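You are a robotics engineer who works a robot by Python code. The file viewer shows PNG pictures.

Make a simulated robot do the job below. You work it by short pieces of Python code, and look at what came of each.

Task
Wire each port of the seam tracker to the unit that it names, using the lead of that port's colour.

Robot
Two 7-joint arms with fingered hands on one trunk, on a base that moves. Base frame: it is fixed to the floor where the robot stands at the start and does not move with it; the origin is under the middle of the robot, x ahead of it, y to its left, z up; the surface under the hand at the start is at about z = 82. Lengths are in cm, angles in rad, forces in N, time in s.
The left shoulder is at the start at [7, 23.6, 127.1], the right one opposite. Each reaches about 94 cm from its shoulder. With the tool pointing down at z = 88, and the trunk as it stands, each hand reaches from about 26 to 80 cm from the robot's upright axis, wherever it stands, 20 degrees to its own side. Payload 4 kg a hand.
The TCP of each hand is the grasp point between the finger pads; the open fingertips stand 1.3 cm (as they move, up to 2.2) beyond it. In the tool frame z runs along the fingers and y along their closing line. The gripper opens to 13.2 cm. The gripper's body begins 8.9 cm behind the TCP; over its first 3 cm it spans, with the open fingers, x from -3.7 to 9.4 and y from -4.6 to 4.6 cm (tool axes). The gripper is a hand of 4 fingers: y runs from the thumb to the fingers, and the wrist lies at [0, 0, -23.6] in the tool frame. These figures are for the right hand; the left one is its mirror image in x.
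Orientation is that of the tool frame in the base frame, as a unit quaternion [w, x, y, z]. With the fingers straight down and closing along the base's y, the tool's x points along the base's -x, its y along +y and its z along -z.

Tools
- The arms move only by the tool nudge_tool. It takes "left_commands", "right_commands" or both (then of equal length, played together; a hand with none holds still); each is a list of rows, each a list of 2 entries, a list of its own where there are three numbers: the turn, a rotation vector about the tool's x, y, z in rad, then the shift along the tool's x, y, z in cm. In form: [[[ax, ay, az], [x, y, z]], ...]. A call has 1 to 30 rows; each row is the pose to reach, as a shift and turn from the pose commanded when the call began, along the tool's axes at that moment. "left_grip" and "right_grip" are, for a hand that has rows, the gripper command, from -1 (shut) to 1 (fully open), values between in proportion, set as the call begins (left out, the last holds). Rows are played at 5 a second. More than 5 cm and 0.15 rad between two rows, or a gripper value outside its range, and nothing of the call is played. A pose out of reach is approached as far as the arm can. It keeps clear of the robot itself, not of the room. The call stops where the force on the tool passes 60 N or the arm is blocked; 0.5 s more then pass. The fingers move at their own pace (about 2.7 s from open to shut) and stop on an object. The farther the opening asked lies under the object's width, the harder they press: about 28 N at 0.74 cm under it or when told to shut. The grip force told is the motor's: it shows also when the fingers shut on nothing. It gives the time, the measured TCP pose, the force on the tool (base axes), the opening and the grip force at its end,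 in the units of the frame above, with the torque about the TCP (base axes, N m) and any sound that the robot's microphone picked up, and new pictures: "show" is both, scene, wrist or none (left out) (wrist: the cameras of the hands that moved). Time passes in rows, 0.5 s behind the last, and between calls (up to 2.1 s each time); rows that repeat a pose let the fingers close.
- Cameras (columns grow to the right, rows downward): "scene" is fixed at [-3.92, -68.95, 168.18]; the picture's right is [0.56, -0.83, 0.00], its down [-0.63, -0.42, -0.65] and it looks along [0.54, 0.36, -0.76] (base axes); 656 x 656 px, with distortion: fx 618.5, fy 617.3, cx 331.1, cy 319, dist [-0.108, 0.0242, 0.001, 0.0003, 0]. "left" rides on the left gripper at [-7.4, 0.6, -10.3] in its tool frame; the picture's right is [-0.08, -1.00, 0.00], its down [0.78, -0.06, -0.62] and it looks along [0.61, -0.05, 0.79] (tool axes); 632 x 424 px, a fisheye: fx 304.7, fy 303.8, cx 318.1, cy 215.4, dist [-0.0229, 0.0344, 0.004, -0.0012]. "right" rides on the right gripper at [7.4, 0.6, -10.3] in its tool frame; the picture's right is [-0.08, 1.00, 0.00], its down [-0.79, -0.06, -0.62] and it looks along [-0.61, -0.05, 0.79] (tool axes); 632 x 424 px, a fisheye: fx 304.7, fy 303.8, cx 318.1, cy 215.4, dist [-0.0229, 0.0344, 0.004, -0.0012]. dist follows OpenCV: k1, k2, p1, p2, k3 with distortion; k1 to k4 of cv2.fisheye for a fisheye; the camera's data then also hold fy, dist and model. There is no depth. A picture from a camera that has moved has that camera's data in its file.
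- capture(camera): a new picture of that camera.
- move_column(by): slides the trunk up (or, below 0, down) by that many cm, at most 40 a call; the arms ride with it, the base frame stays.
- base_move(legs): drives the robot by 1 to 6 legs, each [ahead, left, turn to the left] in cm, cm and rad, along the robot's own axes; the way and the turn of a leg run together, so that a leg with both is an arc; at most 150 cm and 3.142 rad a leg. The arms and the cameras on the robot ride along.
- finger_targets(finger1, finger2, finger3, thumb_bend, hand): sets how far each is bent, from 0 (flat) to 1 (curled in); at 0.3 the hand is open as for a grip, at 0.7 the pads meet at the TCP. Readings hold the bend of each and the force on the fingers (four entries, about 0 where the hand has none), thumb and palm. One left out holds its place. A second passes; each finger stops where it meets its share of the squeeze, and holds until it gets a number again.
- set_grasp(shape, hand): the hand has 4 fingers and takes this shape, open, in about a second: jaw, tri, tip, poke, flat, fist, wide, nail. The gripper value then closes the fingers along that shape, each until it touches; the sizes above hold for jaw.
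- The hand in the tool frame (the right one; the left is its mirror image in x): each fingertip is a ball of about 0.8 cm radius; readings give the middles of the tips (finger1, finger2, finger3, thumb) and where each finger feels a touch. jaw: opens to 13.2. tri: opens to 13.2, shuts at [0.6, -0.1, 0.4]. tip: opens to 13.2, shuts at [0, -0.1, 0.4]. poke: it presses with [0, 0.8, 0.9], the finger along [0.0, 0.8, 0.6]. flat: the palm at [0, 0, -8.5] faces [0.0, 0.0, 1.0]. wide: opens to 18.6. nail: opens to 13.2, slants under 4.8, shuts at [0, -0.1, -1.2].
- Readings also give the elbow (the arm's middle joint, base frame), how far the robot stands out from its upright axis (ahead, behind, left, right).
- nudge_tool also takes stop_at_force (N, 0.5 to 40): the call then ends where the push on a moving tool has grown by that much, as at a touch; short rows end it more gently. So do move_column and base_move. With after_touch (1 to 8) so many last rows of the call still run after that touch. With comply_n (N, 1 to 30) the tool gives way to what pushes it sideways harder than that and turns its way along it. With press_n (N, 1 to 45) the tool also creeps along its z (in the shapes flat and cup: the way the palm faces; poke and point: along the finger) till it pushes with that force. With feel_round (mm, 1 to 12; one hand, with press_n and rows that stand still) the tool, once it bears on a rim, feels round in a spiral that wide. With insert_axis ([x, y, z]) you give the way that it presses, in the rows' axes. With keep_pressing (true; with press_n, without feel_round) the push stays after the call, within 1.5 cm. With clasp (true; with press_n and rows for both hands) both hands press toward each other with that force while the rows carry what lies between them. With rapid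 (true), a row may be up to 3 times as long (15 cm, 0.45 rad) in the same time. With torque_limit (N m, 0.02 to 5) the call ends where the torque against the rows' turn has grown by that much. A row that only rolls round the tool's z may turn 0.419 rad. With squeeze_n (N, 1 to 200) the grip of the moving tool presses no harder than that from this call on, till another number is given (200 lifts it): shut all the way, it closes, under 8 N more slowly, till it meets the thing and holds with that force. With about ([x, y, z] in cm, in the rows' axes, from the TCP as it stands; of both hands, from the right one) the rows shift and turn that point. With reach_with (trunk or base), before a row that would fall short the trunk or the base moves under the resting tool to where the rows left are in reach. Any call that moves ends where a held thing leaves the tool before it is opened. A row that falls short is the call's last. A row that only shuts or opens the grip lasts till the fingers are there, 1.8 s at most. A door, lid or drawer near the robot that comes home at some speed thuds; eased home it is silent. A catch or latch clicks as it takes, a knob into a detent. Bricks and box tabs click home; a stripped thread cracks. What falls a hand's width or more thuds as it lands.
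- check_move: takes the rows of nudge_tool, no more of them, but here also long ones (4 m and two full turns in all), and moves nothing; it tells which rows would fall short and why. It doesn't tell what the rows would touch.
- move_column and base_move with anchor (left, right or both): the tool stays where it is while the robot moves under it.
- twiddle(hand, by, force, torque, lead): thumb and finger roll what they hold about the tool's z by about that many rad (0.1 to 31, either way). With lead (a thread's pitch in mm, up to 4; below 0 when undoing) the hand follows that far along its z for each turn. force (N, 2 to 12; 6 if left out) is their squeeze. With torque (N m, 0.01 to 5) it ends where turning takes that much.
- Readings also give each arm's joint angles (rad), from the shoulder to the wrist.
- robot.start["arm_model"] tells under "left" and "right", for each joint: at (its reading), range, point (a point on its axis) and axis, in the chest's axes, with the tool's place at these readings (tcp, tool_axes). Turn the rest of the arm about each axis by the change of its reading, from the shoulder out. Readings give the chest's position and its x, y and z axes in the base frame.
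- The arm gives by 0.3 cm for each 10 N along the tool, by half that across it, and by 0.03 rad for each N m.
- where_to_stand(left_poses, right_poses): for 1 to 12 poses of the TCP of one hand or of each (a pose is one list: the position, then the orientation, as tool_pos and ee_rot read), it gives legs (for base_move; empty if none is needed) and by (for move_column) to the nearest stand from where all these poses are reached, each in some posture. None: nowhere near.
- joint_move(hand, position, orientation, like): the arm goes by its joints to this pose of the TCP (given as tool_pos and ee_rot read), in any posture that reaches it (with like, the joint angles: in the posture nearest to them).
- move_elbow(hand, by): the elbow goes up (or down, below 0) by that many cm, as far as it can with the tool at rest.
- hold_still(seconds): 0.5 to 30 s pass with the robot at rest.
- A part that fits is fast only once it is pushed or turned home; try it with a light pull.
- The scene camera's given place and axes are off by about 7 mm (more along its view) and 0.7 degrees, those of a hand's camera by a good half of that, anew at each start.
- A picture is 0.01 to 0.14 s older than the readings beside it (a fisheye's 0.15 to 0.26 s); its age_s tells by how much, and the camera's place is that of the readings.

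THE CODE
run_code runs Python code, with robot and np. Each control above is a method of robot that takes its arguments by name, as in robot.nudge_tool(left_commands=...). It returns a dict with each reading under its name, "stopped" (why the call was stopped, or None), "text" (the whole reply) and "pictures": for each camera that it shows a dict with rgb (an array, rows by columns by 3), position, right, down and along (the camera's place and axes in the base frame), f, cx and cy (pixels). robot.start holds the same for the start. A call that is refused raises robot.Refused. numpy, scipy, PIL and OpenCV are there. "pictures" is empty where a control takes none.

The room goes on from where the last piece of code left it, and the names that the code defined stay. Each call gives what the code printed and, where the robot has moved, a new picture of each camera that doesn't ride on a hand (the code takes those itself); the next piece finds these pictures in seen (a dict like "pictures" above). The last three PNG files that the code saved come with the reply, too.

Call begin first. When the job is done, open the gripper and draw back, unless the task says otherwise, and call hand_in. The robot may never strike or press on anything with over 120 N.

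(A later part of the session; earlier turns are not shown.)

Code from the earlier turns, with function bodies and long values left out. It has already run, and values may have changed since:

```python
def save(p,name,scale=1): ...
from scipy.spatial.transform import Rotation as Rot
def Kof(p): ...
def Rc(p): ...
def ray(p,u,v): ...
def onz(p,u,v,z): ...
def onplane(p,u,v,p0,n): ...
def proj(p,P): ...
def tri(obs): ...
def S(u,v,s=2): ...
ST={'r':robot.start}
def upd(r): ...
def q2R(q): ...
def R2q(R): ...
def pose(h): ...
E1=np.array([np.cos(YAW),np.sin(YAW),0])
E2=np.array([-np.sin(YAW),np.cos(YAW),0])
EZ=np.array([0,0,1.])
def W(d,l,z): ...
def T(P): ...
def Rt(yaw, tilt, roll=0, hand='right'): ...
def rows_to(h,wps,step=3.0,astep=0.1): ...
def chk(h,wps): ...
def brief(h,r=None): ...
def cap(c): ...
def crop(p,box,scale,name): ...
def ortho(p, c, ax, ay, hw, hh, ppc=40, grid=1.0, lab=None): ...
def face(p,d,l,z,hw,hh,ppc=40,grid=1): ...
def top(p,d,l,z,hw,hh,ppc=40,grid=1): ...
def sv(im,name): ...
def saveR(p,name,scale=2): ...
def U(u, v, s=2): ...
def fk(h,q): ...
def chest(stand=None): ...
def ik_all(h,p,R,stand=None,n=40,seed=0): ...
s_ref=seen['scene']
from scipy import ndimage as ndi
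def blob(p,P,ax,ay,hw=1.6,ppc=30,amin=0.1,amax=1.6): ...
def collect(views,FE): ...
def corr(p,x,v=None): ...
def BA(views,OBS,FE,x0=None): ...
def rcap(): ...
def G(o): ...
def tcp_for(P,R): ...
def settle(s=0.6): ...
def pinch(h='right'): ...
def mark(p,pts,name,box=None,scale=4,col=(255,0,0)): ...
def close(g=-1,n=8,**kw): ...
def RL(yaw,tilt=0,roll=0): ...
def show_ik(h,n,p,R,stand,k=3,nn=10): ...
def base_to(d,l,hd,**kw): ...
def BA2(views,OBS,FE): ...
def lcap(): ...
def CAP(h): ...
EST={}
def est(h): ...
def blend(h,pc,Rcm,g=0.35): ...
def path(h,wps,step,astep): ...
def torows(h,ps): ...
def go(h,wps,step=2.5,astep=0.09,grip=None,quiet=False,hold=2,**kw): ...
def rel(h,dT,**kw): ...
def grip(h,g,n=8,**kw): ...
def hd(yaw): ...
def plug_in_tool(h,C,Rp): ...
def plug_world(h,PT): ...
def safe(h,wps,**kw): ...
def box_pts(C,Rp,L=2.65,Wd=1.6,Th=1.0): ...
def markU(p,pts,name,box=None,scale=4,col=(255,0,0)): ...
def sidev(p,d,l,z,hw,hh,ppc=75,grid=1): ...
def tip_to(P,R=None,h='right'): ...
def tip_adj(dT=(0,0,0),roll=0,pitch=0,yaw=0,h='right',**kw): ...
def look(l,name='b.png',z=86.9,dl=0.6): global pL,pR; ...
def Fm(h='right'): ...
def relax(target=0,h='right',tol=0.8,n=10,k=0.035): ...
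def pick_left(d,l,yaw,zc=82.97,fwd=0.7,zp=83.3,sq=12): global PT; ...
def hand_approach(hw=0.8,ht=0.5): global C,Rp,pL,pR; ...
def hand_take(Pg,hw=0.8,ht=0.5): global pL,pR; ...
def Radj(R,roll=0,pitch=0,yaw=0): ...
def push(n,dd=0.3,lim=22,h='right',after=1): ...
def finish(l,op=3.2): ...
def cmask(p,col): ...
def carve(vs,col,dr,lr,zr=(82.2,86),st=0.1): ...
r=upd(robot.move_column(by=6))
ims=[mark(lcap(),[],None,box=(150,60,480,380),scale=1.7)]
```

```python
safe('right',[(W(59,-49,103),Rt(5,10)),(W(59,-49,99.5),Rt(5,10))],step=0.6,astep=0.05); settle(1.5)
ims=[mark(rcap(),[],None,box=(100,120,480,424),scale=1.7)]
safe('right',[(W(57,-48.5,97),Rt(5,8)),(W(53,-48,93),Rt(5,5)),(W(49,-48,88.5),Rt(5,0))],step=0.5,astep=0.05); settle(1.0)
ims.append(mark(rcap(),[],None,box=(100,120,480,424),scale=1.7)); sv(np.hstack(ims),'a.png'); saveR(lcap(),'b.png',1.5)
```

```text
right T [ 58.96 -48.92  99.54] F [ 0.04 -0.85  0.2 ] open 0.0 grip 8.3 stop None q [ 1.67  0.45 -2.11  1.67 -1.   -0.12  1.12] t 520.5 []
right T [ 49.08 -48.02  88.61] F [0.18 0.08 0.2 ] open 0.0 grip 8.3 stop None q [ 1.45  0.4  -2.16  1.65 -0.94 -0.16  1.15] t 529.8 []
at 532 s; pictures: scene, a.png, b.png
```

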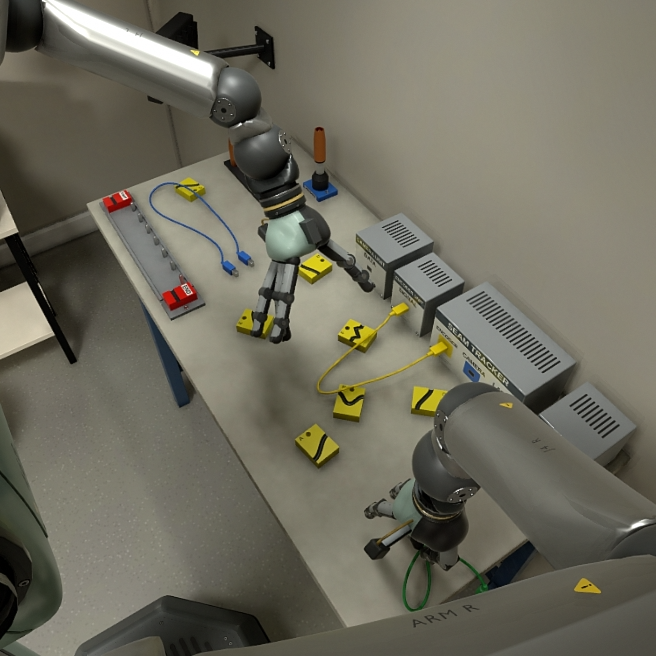

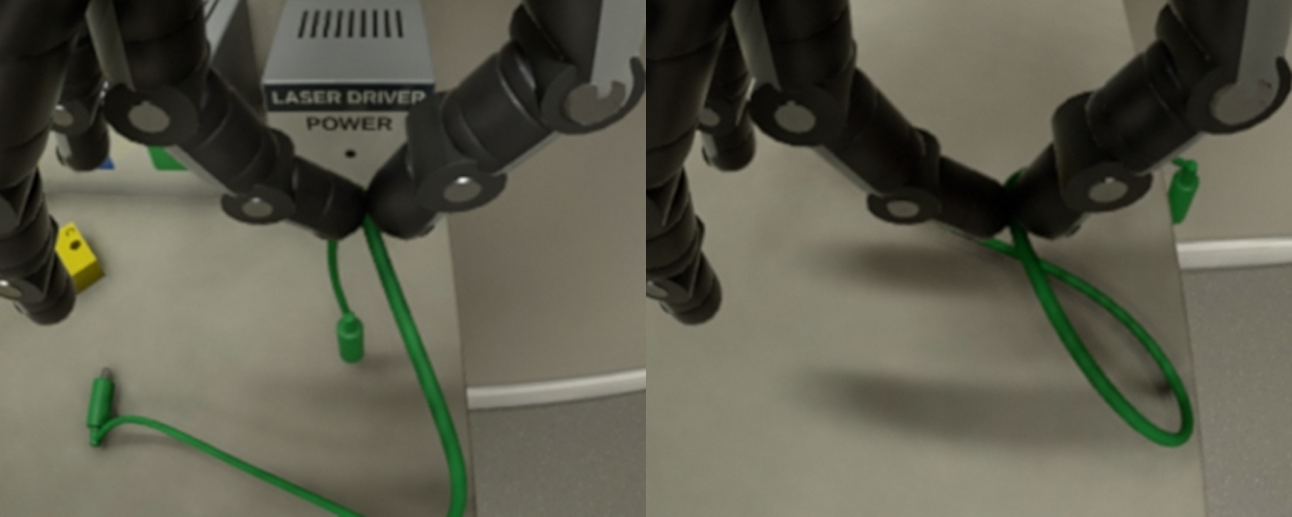

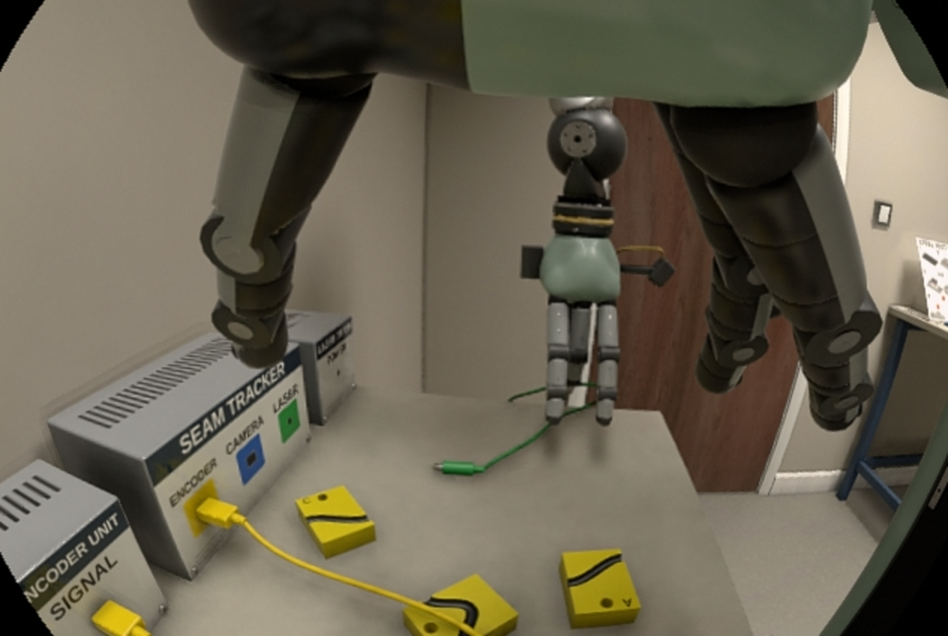

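```python
safe('right',[(W(52,-50,94),Rt(5,3)),(W(54,-50,102),Rt(5,6))],step=0.6,astep=0.05,stop_at_force=2); settle(1.0)
ims=[mark(rcap(),[],None,box=(100,120,480,424),scale=1.7)]
safe('right',[(W(55,-42,101.5),Rt(10,6))],step=0.5,astep=0.05); settle(2.0)
ims.append(mark(rcap(),[],None,box=(100,120,480,424),scale=1.7)); sv(np.hstack(ims),'a.png'); saveR(lcap(),'b.png',1.5)
```

```text
right T [ 53.97 -49.88 101.99] F [ 1.64 -0.28  0.4 ] open 0.0 grip 7.4 stop None q [ 1.71  0.52 -2.07  1.83 -1.09 -0.09  1.2 ] t 540.2 []
right T [ 54.96 -41.98 101.44] F [ 0.17 -0.15  0.5 ] open 0.0 grip 7.9 stop None q [ 1.67  0.31 -2.04  1.7  -1.09 -0.06  1.21] t 545.6 []
at 548 s; pictures: scene, a.png, b.png
```

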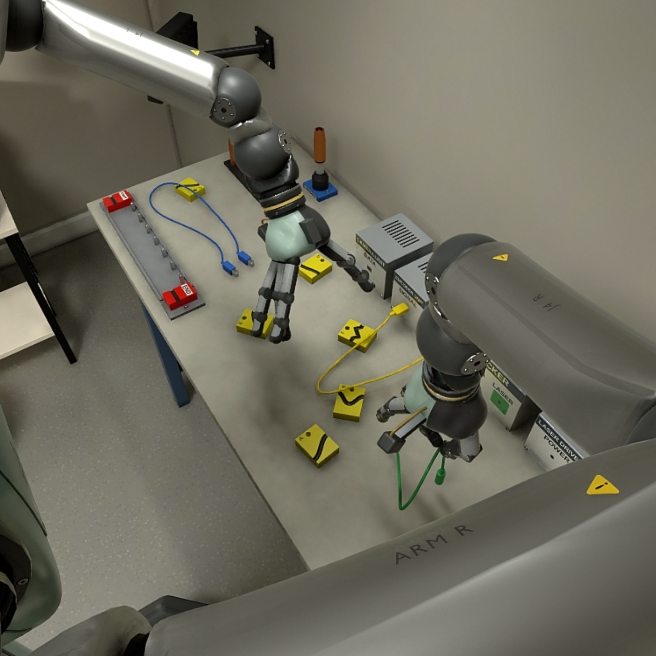

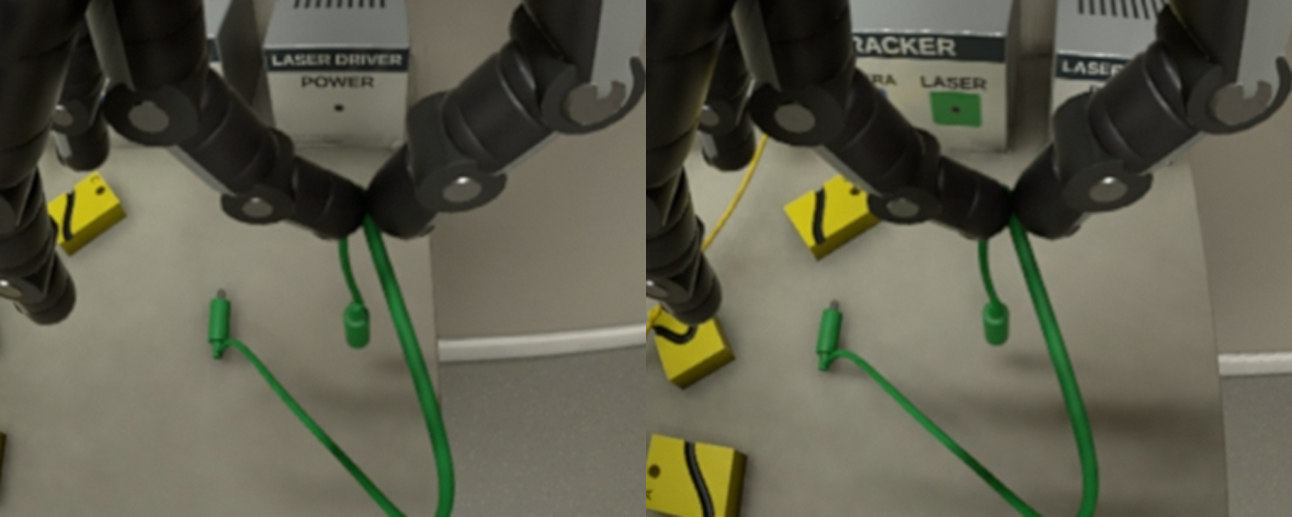

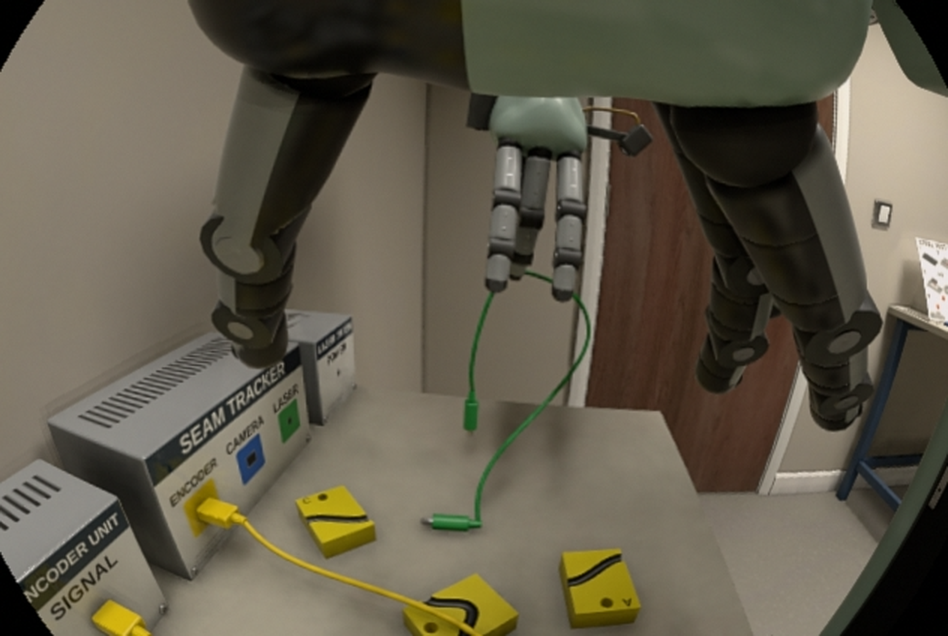

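```python
safe('right',[(W(54,-42,110),Rt(10,10))],step=0.5,astep=0.05); settle(1.0)
RA=Rt(-90,90)   # left hand level, pointing right, camera on top
print(RA.T@E1,RA.T@EZ)
wps=[(W(55,-20,101),RL(-60,15,-25)),(W(56,-24,99),RL(-20,0,-65)),(W(57,-27,97),RL(0,0,-90)),(W(58,-30,96),RA)]
print(chk('left',wps))
safe('left',wps,step=2,astep=0.1,grip=G(4.5)); settle(4.0)
pL=lcap(); pR=rcap(); save(pL,'a.png',2); saveR(pR,'b.png',1.5); print(T(ST['r']['left_elbow']))
```

```text
right T [ 53.95 -42.   109.96] F [-0.9   0.59 -0.7 ] open 0.0 grip 7.6 stop None q [ 1.83  0.38 -1.95  1.89 -1.18 -0.02  1.32] t 551.9 []
[-0.  1.  0.] [-1.  0. -0.]
every row is in reach
left fingertips at the last pose, as now bent (base frame): [[51.6, -53.1, 98.3], [48.3, -53.5, 96.0], [50.8, -53.3, 93.7], [34.6, -47.6, 96.0]]
left T [ 58.11 -29.88  95.86] F [-0.22  0.01 -0.3 ] open 4.49 grip 0.1 stop None q [ 0.89  0.22 -1.49  0.28 -1.01  1.47  1.47] t 562.5 []
[ 36.12  -7.09 121.35]
at 567 s; pictures: scene, a.png, b.png
```

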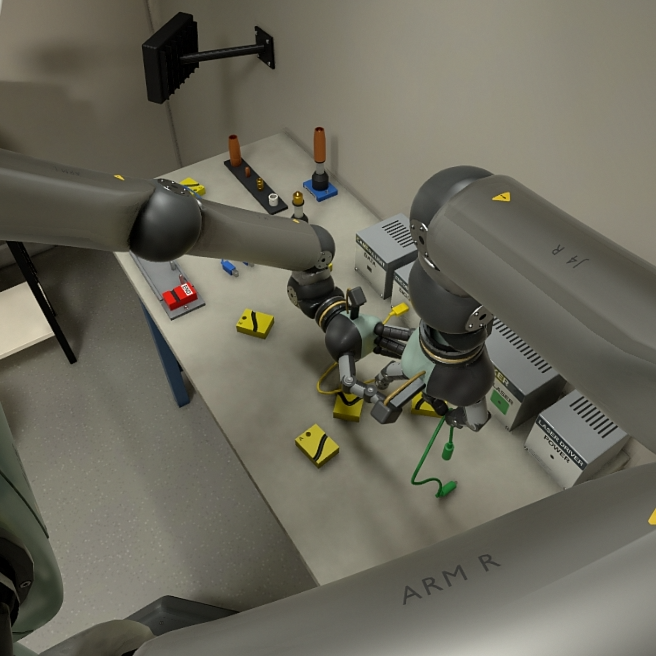

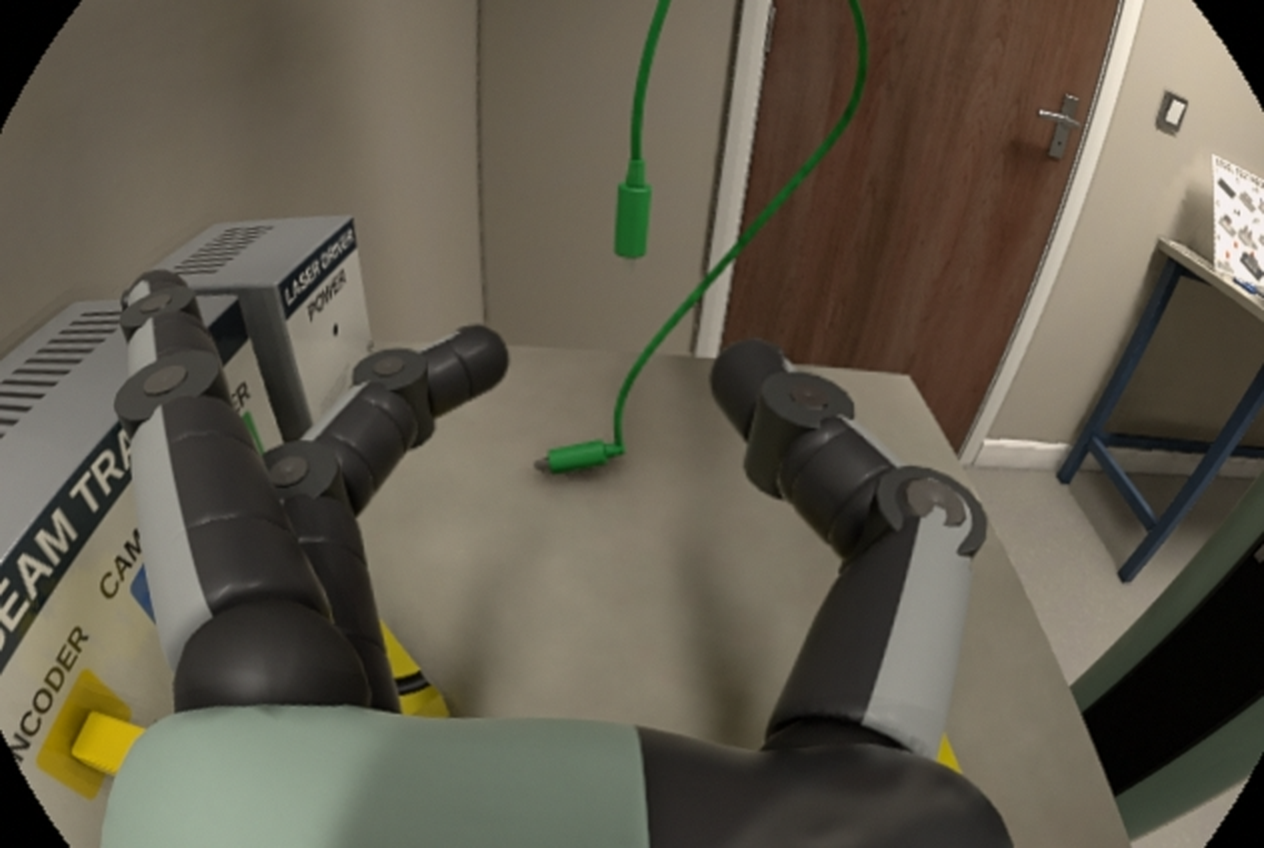

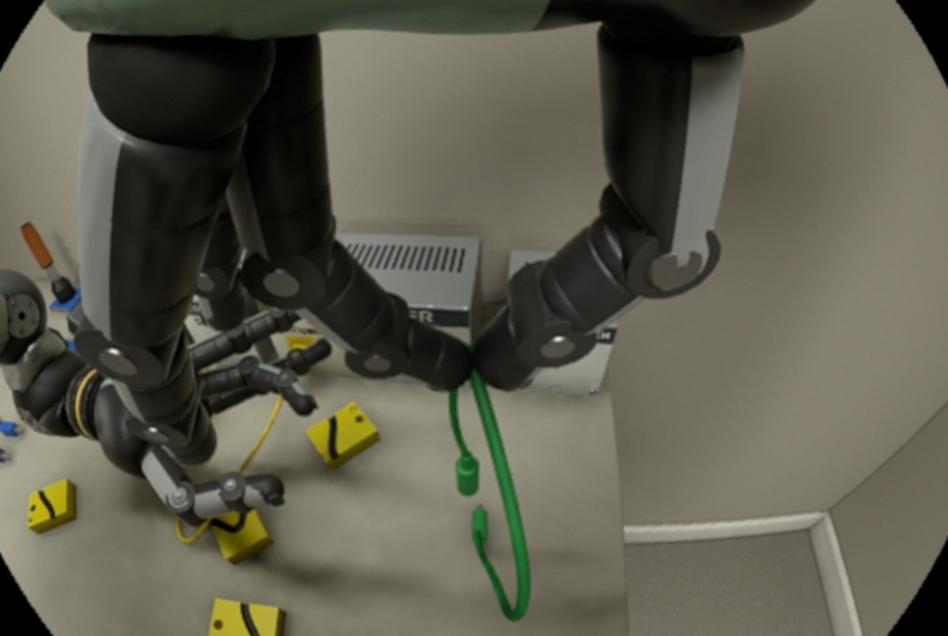

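```python
r=upd(robot.move_column(by=-9,anchor='both')); print(r['stopped'],r['chest position']); EST.clear(); brief('left'); brief('right')
settle(5.0)
def gbody(p,P,rad=22):
    m=cmask(p,'g'); m=ndi.binary_opening(m,np.ones((7,7))); lab,n=ndi.label(m); uv=proj(p,P); best=None
    for k in range(1,n+1):
        ys,xs=np.nonzero(lab==k); c=np.array([xs.mean(),ys.mean()])
        if best is None or np.linalg.norm(c-uv)<np.linalg.norm(best-uv): best=c
    return best
for k in range(3):
    pL=lcap(); pR=rcap(); P0=W(58.3,-41.3,95)
    a,b=gbody(pL,P0),gbody(pR,P0); X,e=tri([(pL,*a),(pR,*b)]); print(T(X),e,a,b); settle(0.7)
sv(np.hstack([markU(pL,[X],None,box=(250,40,390,180),scale=4),mark(pR,[X],None,box=(240,240,380,380),scale=4)]),'a.png')
```

```text
None [-11.27, -33.58, 138.78]
left T [ 58.11 -29.92  96.15] F [-0.62 -0.59 -0.3 ] open 4.49 grip 0.1 stop None q [ 0.95  0.21 -1.4   0.25 -1.42  1.4   1.14] t 567.8 []
right T [ 54.04 -41.96 110.08] F [ 0.45 -0.03  0.2 ] open 0.0 grip 7.8 stop None q [ 1.91  0.39 -1.92  1.91 -1.22  0.05  1.33] t 567.8 []
[ 57.47 -41.52  95.96] [0.08, 0.08] [315.82 106.  ] [319.53 107.18]
[ 57.47 -41.52  95.96] [0.08, 0.08] [315.81 105.99] [319.58 107.17]
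[ 57.46 -41.52  95.96] [0.07, 0.07] [315.83 106.02] [319.6  106.96]
at 575 s; pictures: scene, a.png
```

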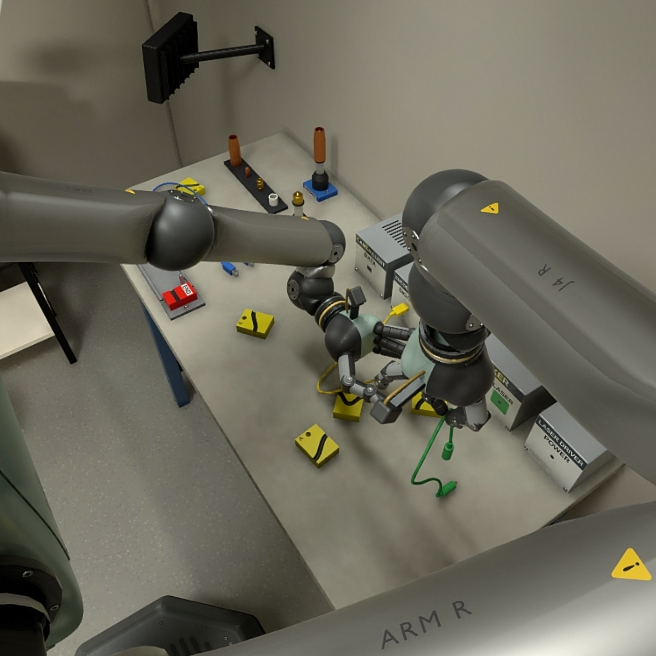

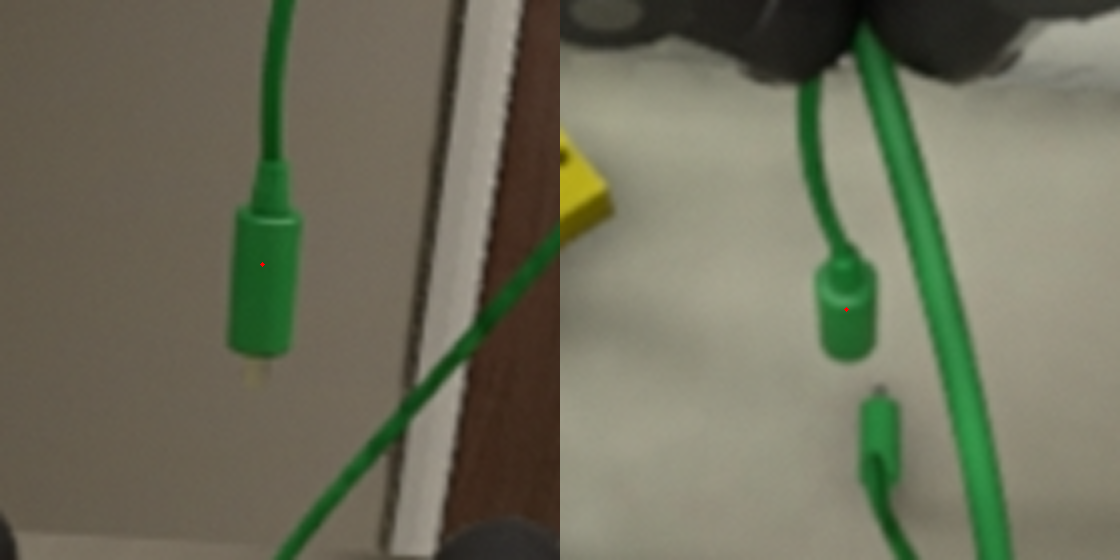

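```python
print(ST['r']['trunk travel left (down, up)'],ST['r']['chest position'])
r=upd(robot.move_column(by=-9,anchor='both')); print(r['stopped'],r['chest position'],r['trunk travel left (down, up)']); EST.clear(); brief('left'); brief('right'); print(T(r['left_elbow']),T(r['right_elbow']))
Cg=W(57.47,-41.52,95.68); Pg=Cg-EZ*0.7
print(chk('left',[(tcp_for(Pg+E2*4,RA),RA),(tcp_for(Pg,RA),RA)]))
```

```text
[-86.6, 7.4] [-11.27, -33.58, 138.78]
None [-11.38, -33.56, 129.91] [-77.6, 16.4]
left T [ 57.98 -29.82  96.03] F [ 0.13 -0.05  0.  ] open 4.49 grip 0.0 stop None q [ 0.61  0.43 -0.43  1.02 -1.45  0.58  1.57] t 579.9 []
right T [ 54.08 -41.94 110.06] F [-0.42 -0.29  0.5 ] open 0.0 grip 7.9 stop None q [ 2.06  0.41 -1.83  1.9  -1.32  0.23  1.32] t 579.9 []
[ 29.67   1.49 104.94] [ 39.12 -69.73 144.65]
every row is in reach
left fingertips at the last pose, as now bent (base frame): [[46.7, -63.4, 97.2], [39.6, -62.2, 94.9], [46.7, -63.5, 92.6], [33.9, -59.5, 94.9]]
at 580 s; pictures: scene
```

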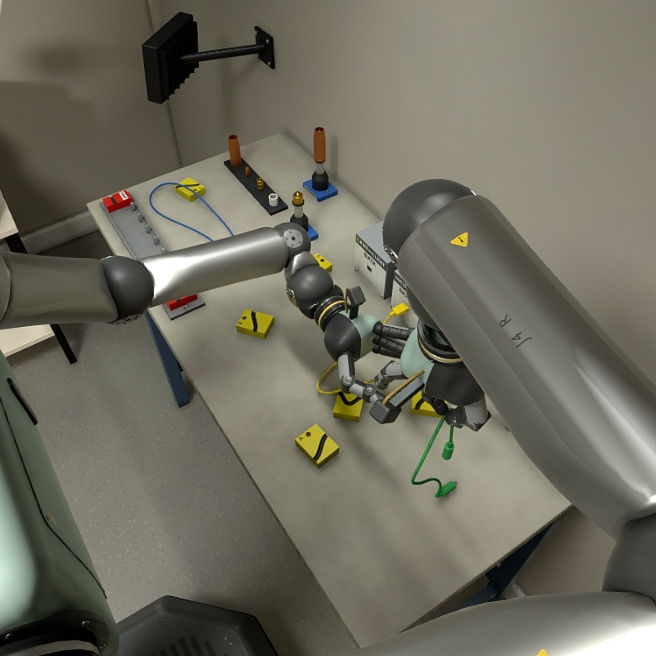

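```python
go('left',(tcp_for(Pg+E2*4,RA),RA),step=1.5,grip=G(3.0)); settle(2.0)
pL=lcap(); pR=rcap(); a,b=gbody(pL,Cg),gbody(pR,Cg); X,e=tri([(pL,*a),(pR,*b)]); print(T(X),e)
sv(np.hstack([sidev(pL,57.5,T(X)[1],95.7,3,3,80),face(pR,T(X)[0],-41.5,95.7,3,3,80)]),'a.png')
go('left',(tcp_for(Pg,RA),RA),step=0.6,stop_at_force=2); settle(1.0); print(T(pinch('left')))
pL=lcap(); pR=rcap()
sv(np.hstack([markU(pL,[pinch('left')],None,box=(240,90,400,250),scale=4),mark(pR,[pinch('left')],None,box=(230,240,390,400),scale=4)]),'b.png')
```

```text
left T [ 57.71 -37.07  94.77] F [-0.32 -0.03 -1.1 ] open 2.92 grip 0.0 stop None q [ 0.59  0.38 -0.59  1.12 -1.2   0.6   1.71] t 582.4 []
[ 57.25 -41.61  97.45] [0.19, 0.19]
left T [ 57.5  -41.33  95.04] F [-0.13  0.05  0.9 ] open 2.92 grip 0.0 stop None q [ 0.59  0.31 -0.59  1.14 -1.15  0.53  1.74] t 586.6 []
[ 57.3  -41.8   95.02]
at 588 s; pictures: scene, a.png, b.png
```

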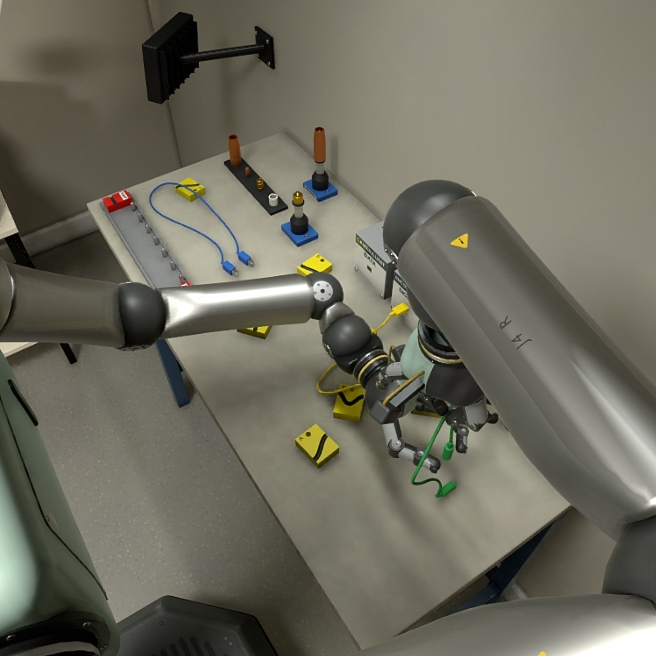

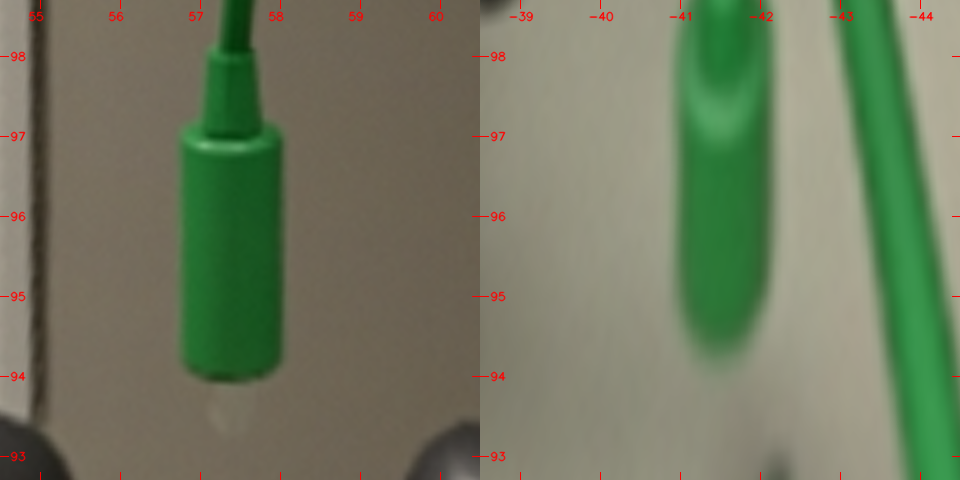

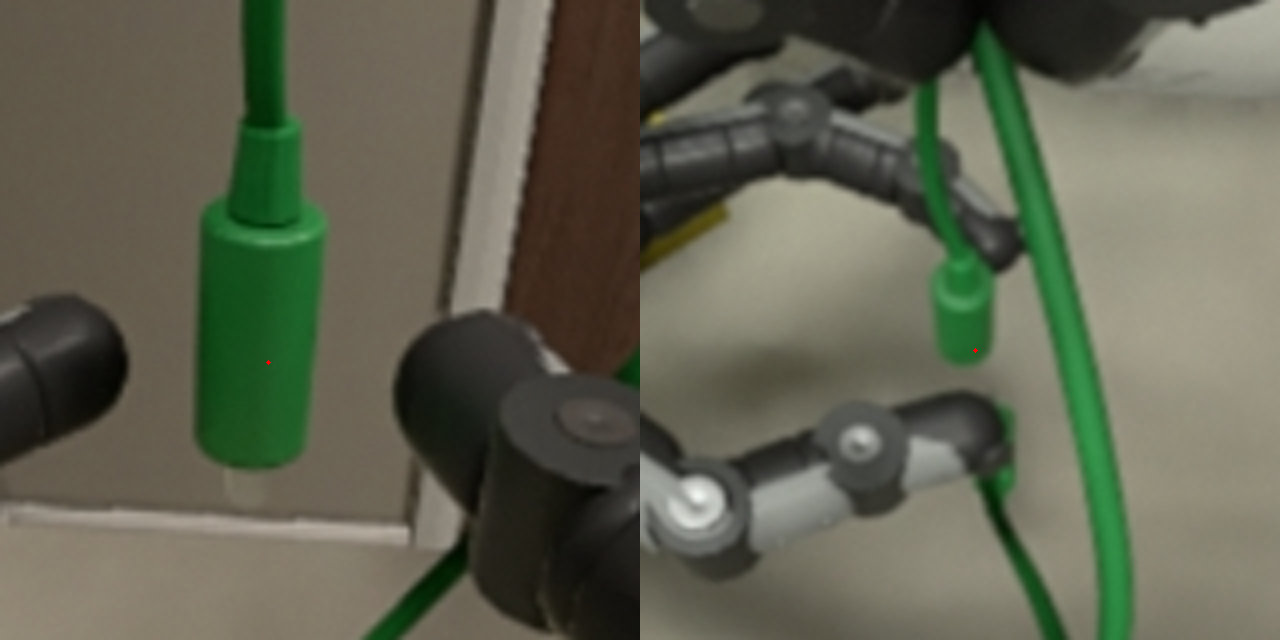

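```python
rel('left',(0.08,0.22,-0.1),step=0.2); settle(0.5)
r=grip('left',-1,n=10,squeeze_n=12)
pL=lcap(); pR=rcap()
sv(np.hstack([markU(pL,[pinch('left')],None,box=(240,90,400,250),scale=4),mark(pR,[pinch('left')],None,box=(230,240,390,400),scale=4)]),'b.png')
sv(np.hstack([sidev(pL,57.5,-41.53,95.7,3,3,80),face(pR,57.42,-41.5,95.7,3,3,80)]),'a.png')
```

```text
left T [ 57.78 -41.02  94.92] F [-0.14  0.59 -0.8 ] open 2.92 grip 0.1 stop None q [ 0.59  0.32 -0.6   1.13 -1.16  0.54  1.73] t 588.5 []
left T [ 57.78 -41.02  94.91] F [ 0.49  0.64 -0.4 ] open 0.87 grip 12.0 stop None q [ 0.59  0.32 -0.6   1.13 -1.16  0.54  1.73] t 592.2 []
[[-2.35, 7.83, 0.43], [-0.05, 1.25, 0.49], [2.33, 8.24, 0.13], [0.03, -1.27, 0.24]] [0.0, 11.6, 0.1, 0.0, 11.6, 0.0] [None, [0.02, 0.66, 0.33], None, [-0.01, -0.51, 0.45]]
at 592 s; pictures: scene, b.png, a.png
```

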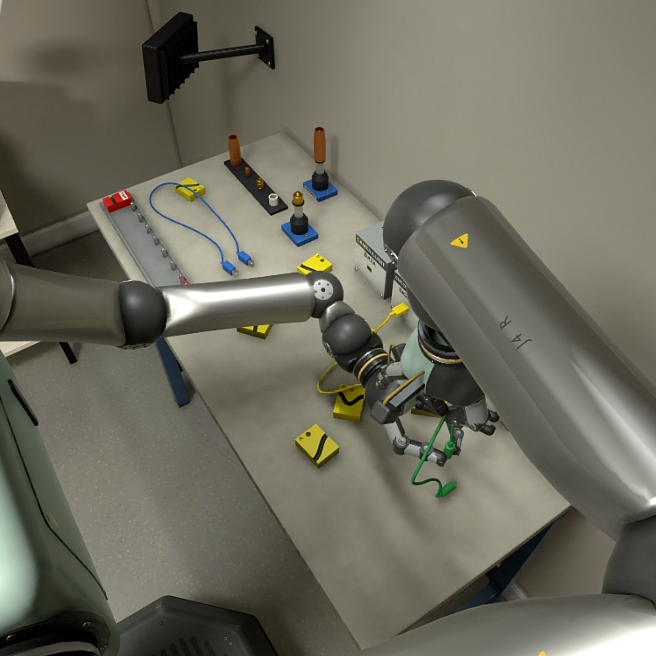

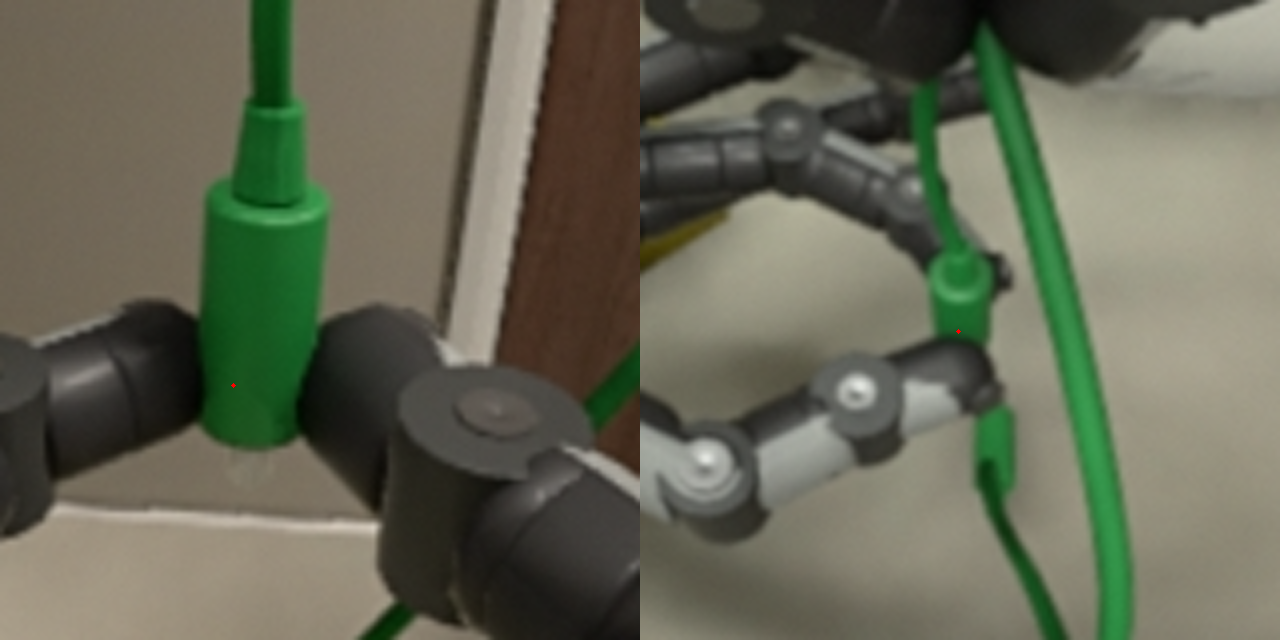

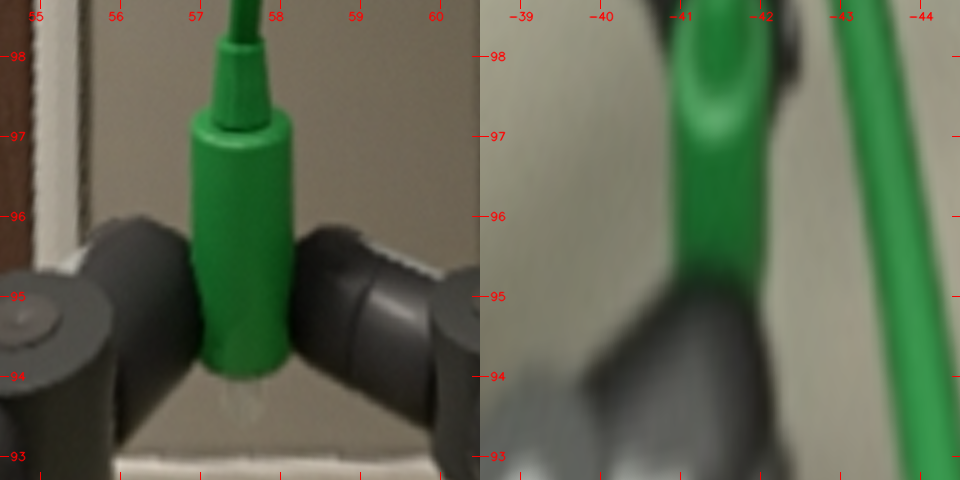

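```python
PT=plug_in_tool('left',W(57.53,-41.5,95.68),np.array([-EZ,E2,np.cross(-EZ,E2)]).T); print(PT[0])
safe('right',[(W(50,-43,107),Rt(10,5)),(W(45.5,-43,100),Rt(10,0))],step=0.7,astep=0.05,stop_at_force=3); settle(0.5)
ims=[markU(lcap(),[],None,box=(100,0,600,340),scale=1.5)]
grip('right',G(3.0),n=6)
safe('right',[(W(45,-46,108),Rt(10,0)),(W(48,-58,112),Rt(20,0))],step=1.5); settle(1.0)
ims.append(markU(lcap(),[],None,box=(100,0,600,340),scale=1.5)); sv(np.hstack(ims),'a.png'); saveR(rcap(),'b.png',1.5)
```

```text
[-0.77 -0.15  0.52]
right T [ 45.51 -42.97  99.77] F [ 0.16  0.39 -0.5 ] open 0.0 grip 8.3 stop None q [ 1.98  0.38 -2.    2.08 -1.16  0.2   1.49] t 598.2 []
right T [ 45.46 -42.98  99.72] F [ 0.6 -0.4 -0.7] open 2.98 grip 0.0 stop None q [ 1.98  0.38 -2.    2.08 -1.16  0.2   1.49] t 601.1 []
[[2.34, 9.85, -0.85], [-0.01, 2.32, 0.48], [-2.32, 10.23, -1.16], [-0.04, -2.53, 0.43]] [0.0, 0.0, 0.1, 0.0, 0.0, 0.0] None
right T [ 47.96 -57.96 111.86] F [ 0.04 -0.85  0.3 ] open 2.98 grip 0.1 stop None q [ 2.34  0.76 -2.11  2.1  -1.32  0.47  0.91] t 605.6 []
at 607 s; pictures: scene, a.png, b.png
```

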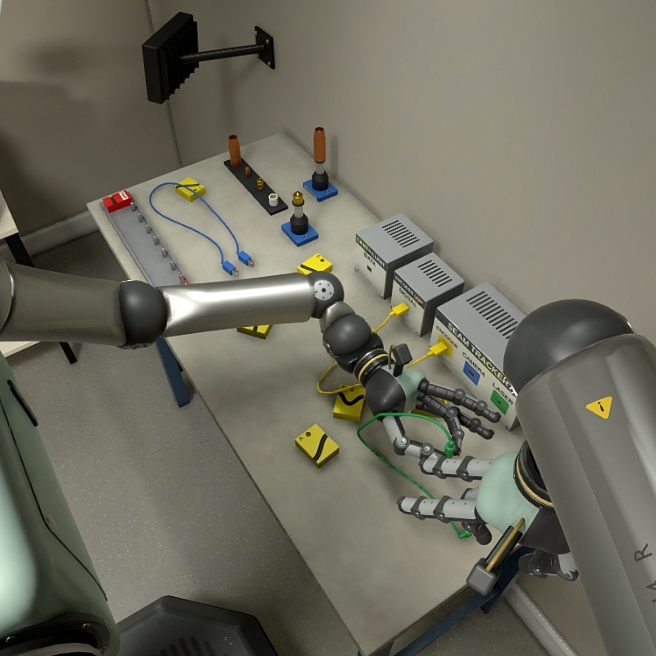

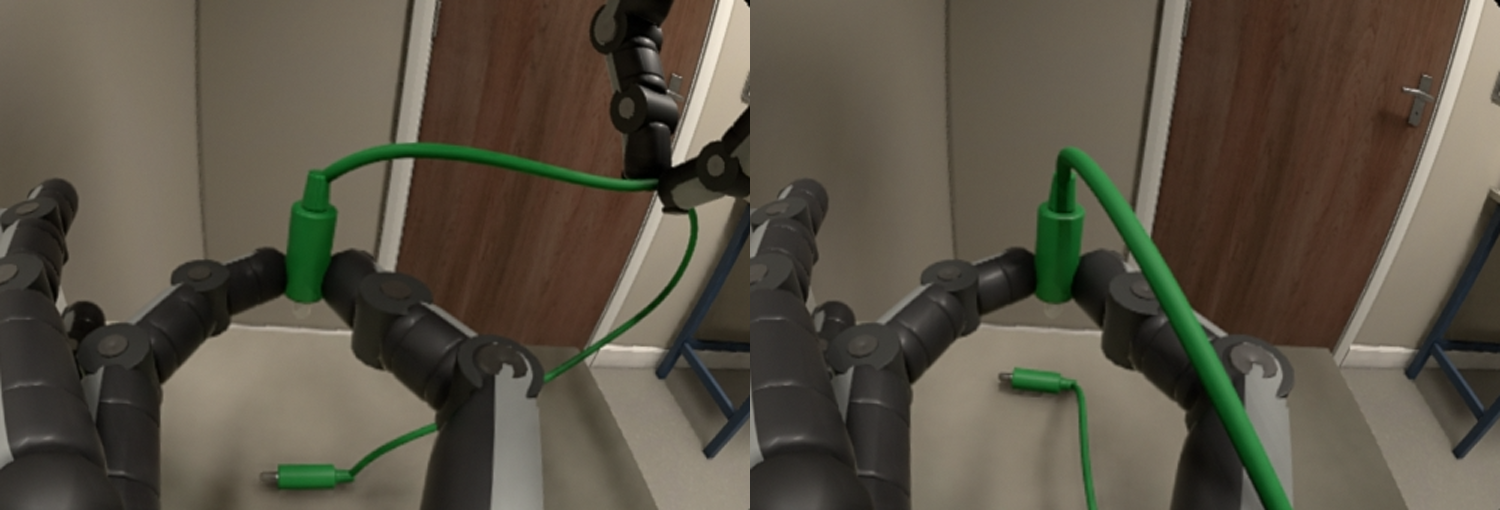

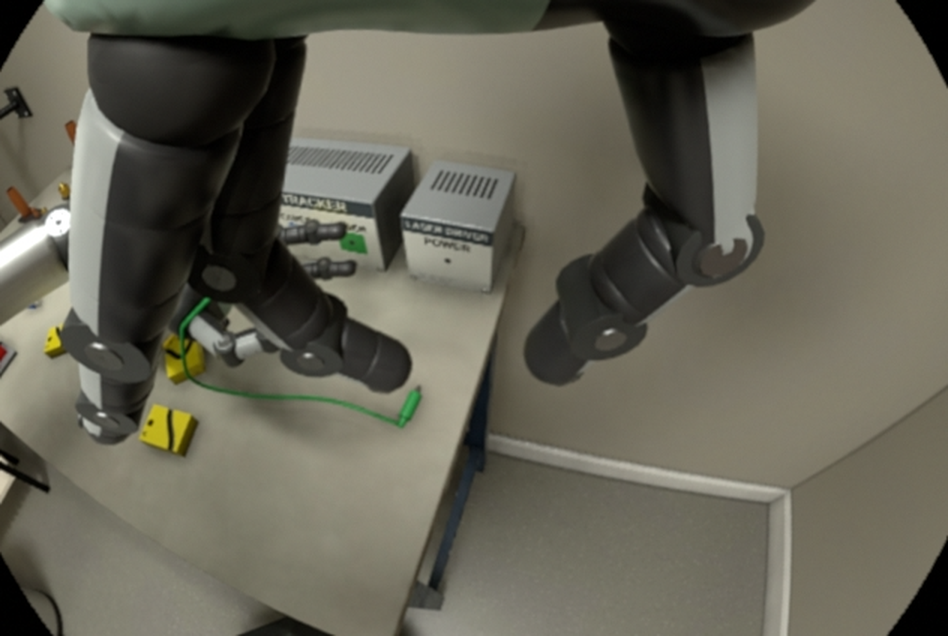

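```python
H=W(61,-35.5,97); R2=RL(0,0,-90)
Rm=Rot.from_matrix(RA).as_matrix()@Rot.from_rotvec(0.5*Rot.from_matrix(RA.T@R2).as_rotvec()).as_matrix()
safe('left',[(W(58.5,-37,97)-Rm@PT[0],Rm),(H-R2@PT[0],R2)],step=0.8,astep=0.06); settle(1.0); print(ST['r']['left_finger forces'])
saveR(lcap(),'a.png',1.5)
o=ik_all('right',W(56,-64,110),RL(0,40),n=14)
for x in o: print(x)
```

```text
left T [ 61.78 -34.97  96.97] F [ 0.47  0.42 -0.1 ] open 0.87 grip 11.6 stop None q [ 0.82  0.51 -0.99  1.09 -0.86  0.88  0.41] t 612.7 []
[0.1, 11.5, 0.0, 0.0, 11.6, 0.0]
(np.float64(0.1585615959479676), array([ 2.04,  1.18, -1.89,  2.35, -1.24, -0.44, -2.02]), array([ 24.17, -89.72, 136.04]))
(np.float64(0.14282053721304866), array([-0.56,  2.18,  0.55,  2.37, -0.87, -0.38, -1.97]), array([ 23.04, -86.32, 146.21]))
(np.float64(2.5982354046050204e-09), array([ 0.3 ,  0.26, -0.05,  2.38,  0.53, -2.01,  1.24]), array([ 22.16, -67.58,  98.52]))
(np.float64(0.0), array([ 2.56, -0.4 ,  2.57,  2.37,  0.72, -0.36, -1.66]), array([ 29.53, -46.67, 155.48]))
at 614 s; pictures: scene, a.png
```

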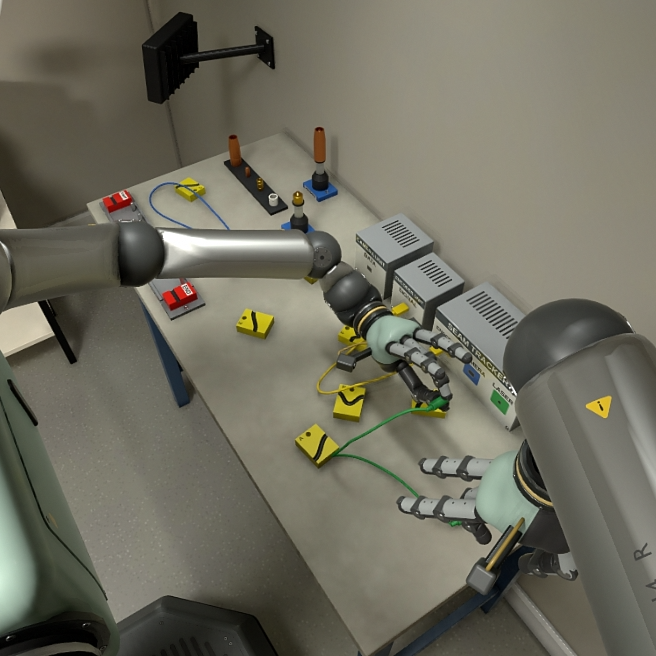

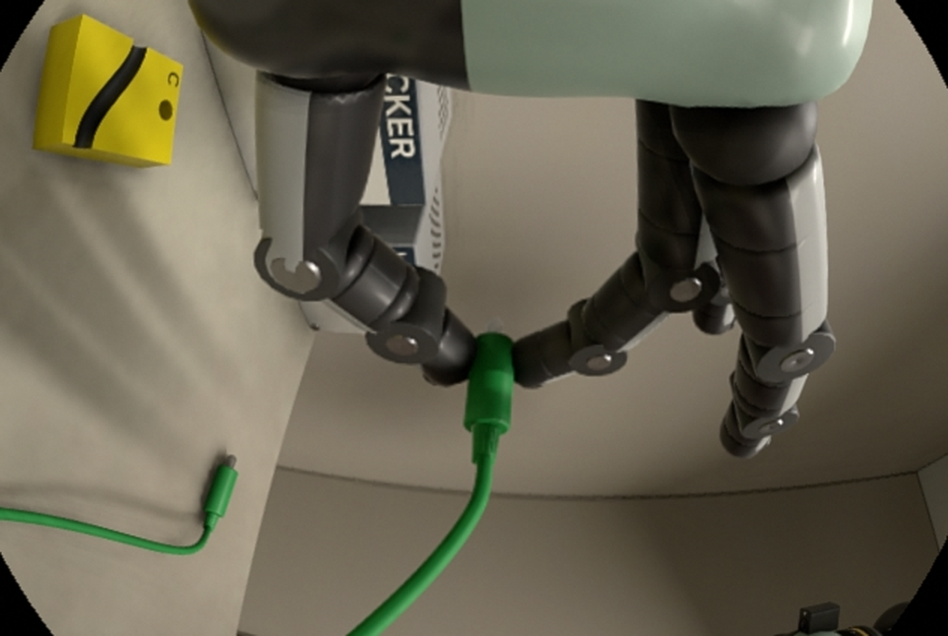

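```python
r=upd(robot.move_column(by=6,anchor='both')); print(r['stopped'],r['chest position']); EST.clear()
r=upd(robot.joint_move(hand='right',position=W(58,-64,110).tolist(),orientation=R2q(RL(0,42)),like=[1.9,1.15,-2.0,2.27,-0.9,-0.55,-2.2])); brief('right'); brief('left')
safe('right',(W(57,-58,104),RL(0,52)))
hand_approach(hw=0.0,ht=-0.07)
```

```text
None [-11.36, -33.68, 135.5]
right T [ 57.98 -64.03 110.03] F [-0.01  1.3  -0.6 ] open 2.98 grip 0.0 stop None q [ 1.87  1.18 -1.95  2.3  -1.03 -0.62 -2.16] t 619.4 []
left T [ 61.84 -35.    97.09] F [ 0.09 -0.72 -0.9 ] open 0.87 grip 11.7 stop None q [ 0.86  0.43 -1.17  0.86 -0.78  1.04  0.33] t 619.4 []
right T [ 57.03 -58.06 103.91] F [-0.08  0.18 -0.1 ] open 2.98 grip 0.0 stop None q [ 1.6   1.04 -2.06  2.33 -0.6  -1.11 -2.35] t 620.7 []
C [ 60.97 -35.47  96.91]
right T [ 55.6  -35.67  99.63] F [ 0.41  0.83 -0.1 ] open 2.98 grip 0.2 stop None q [ 1.1   0.41 -1.77  2.04 -0.39 -1.63 -2.56] t 631.3 []
at 632 s; pictures: scene, a.png, b.png
```

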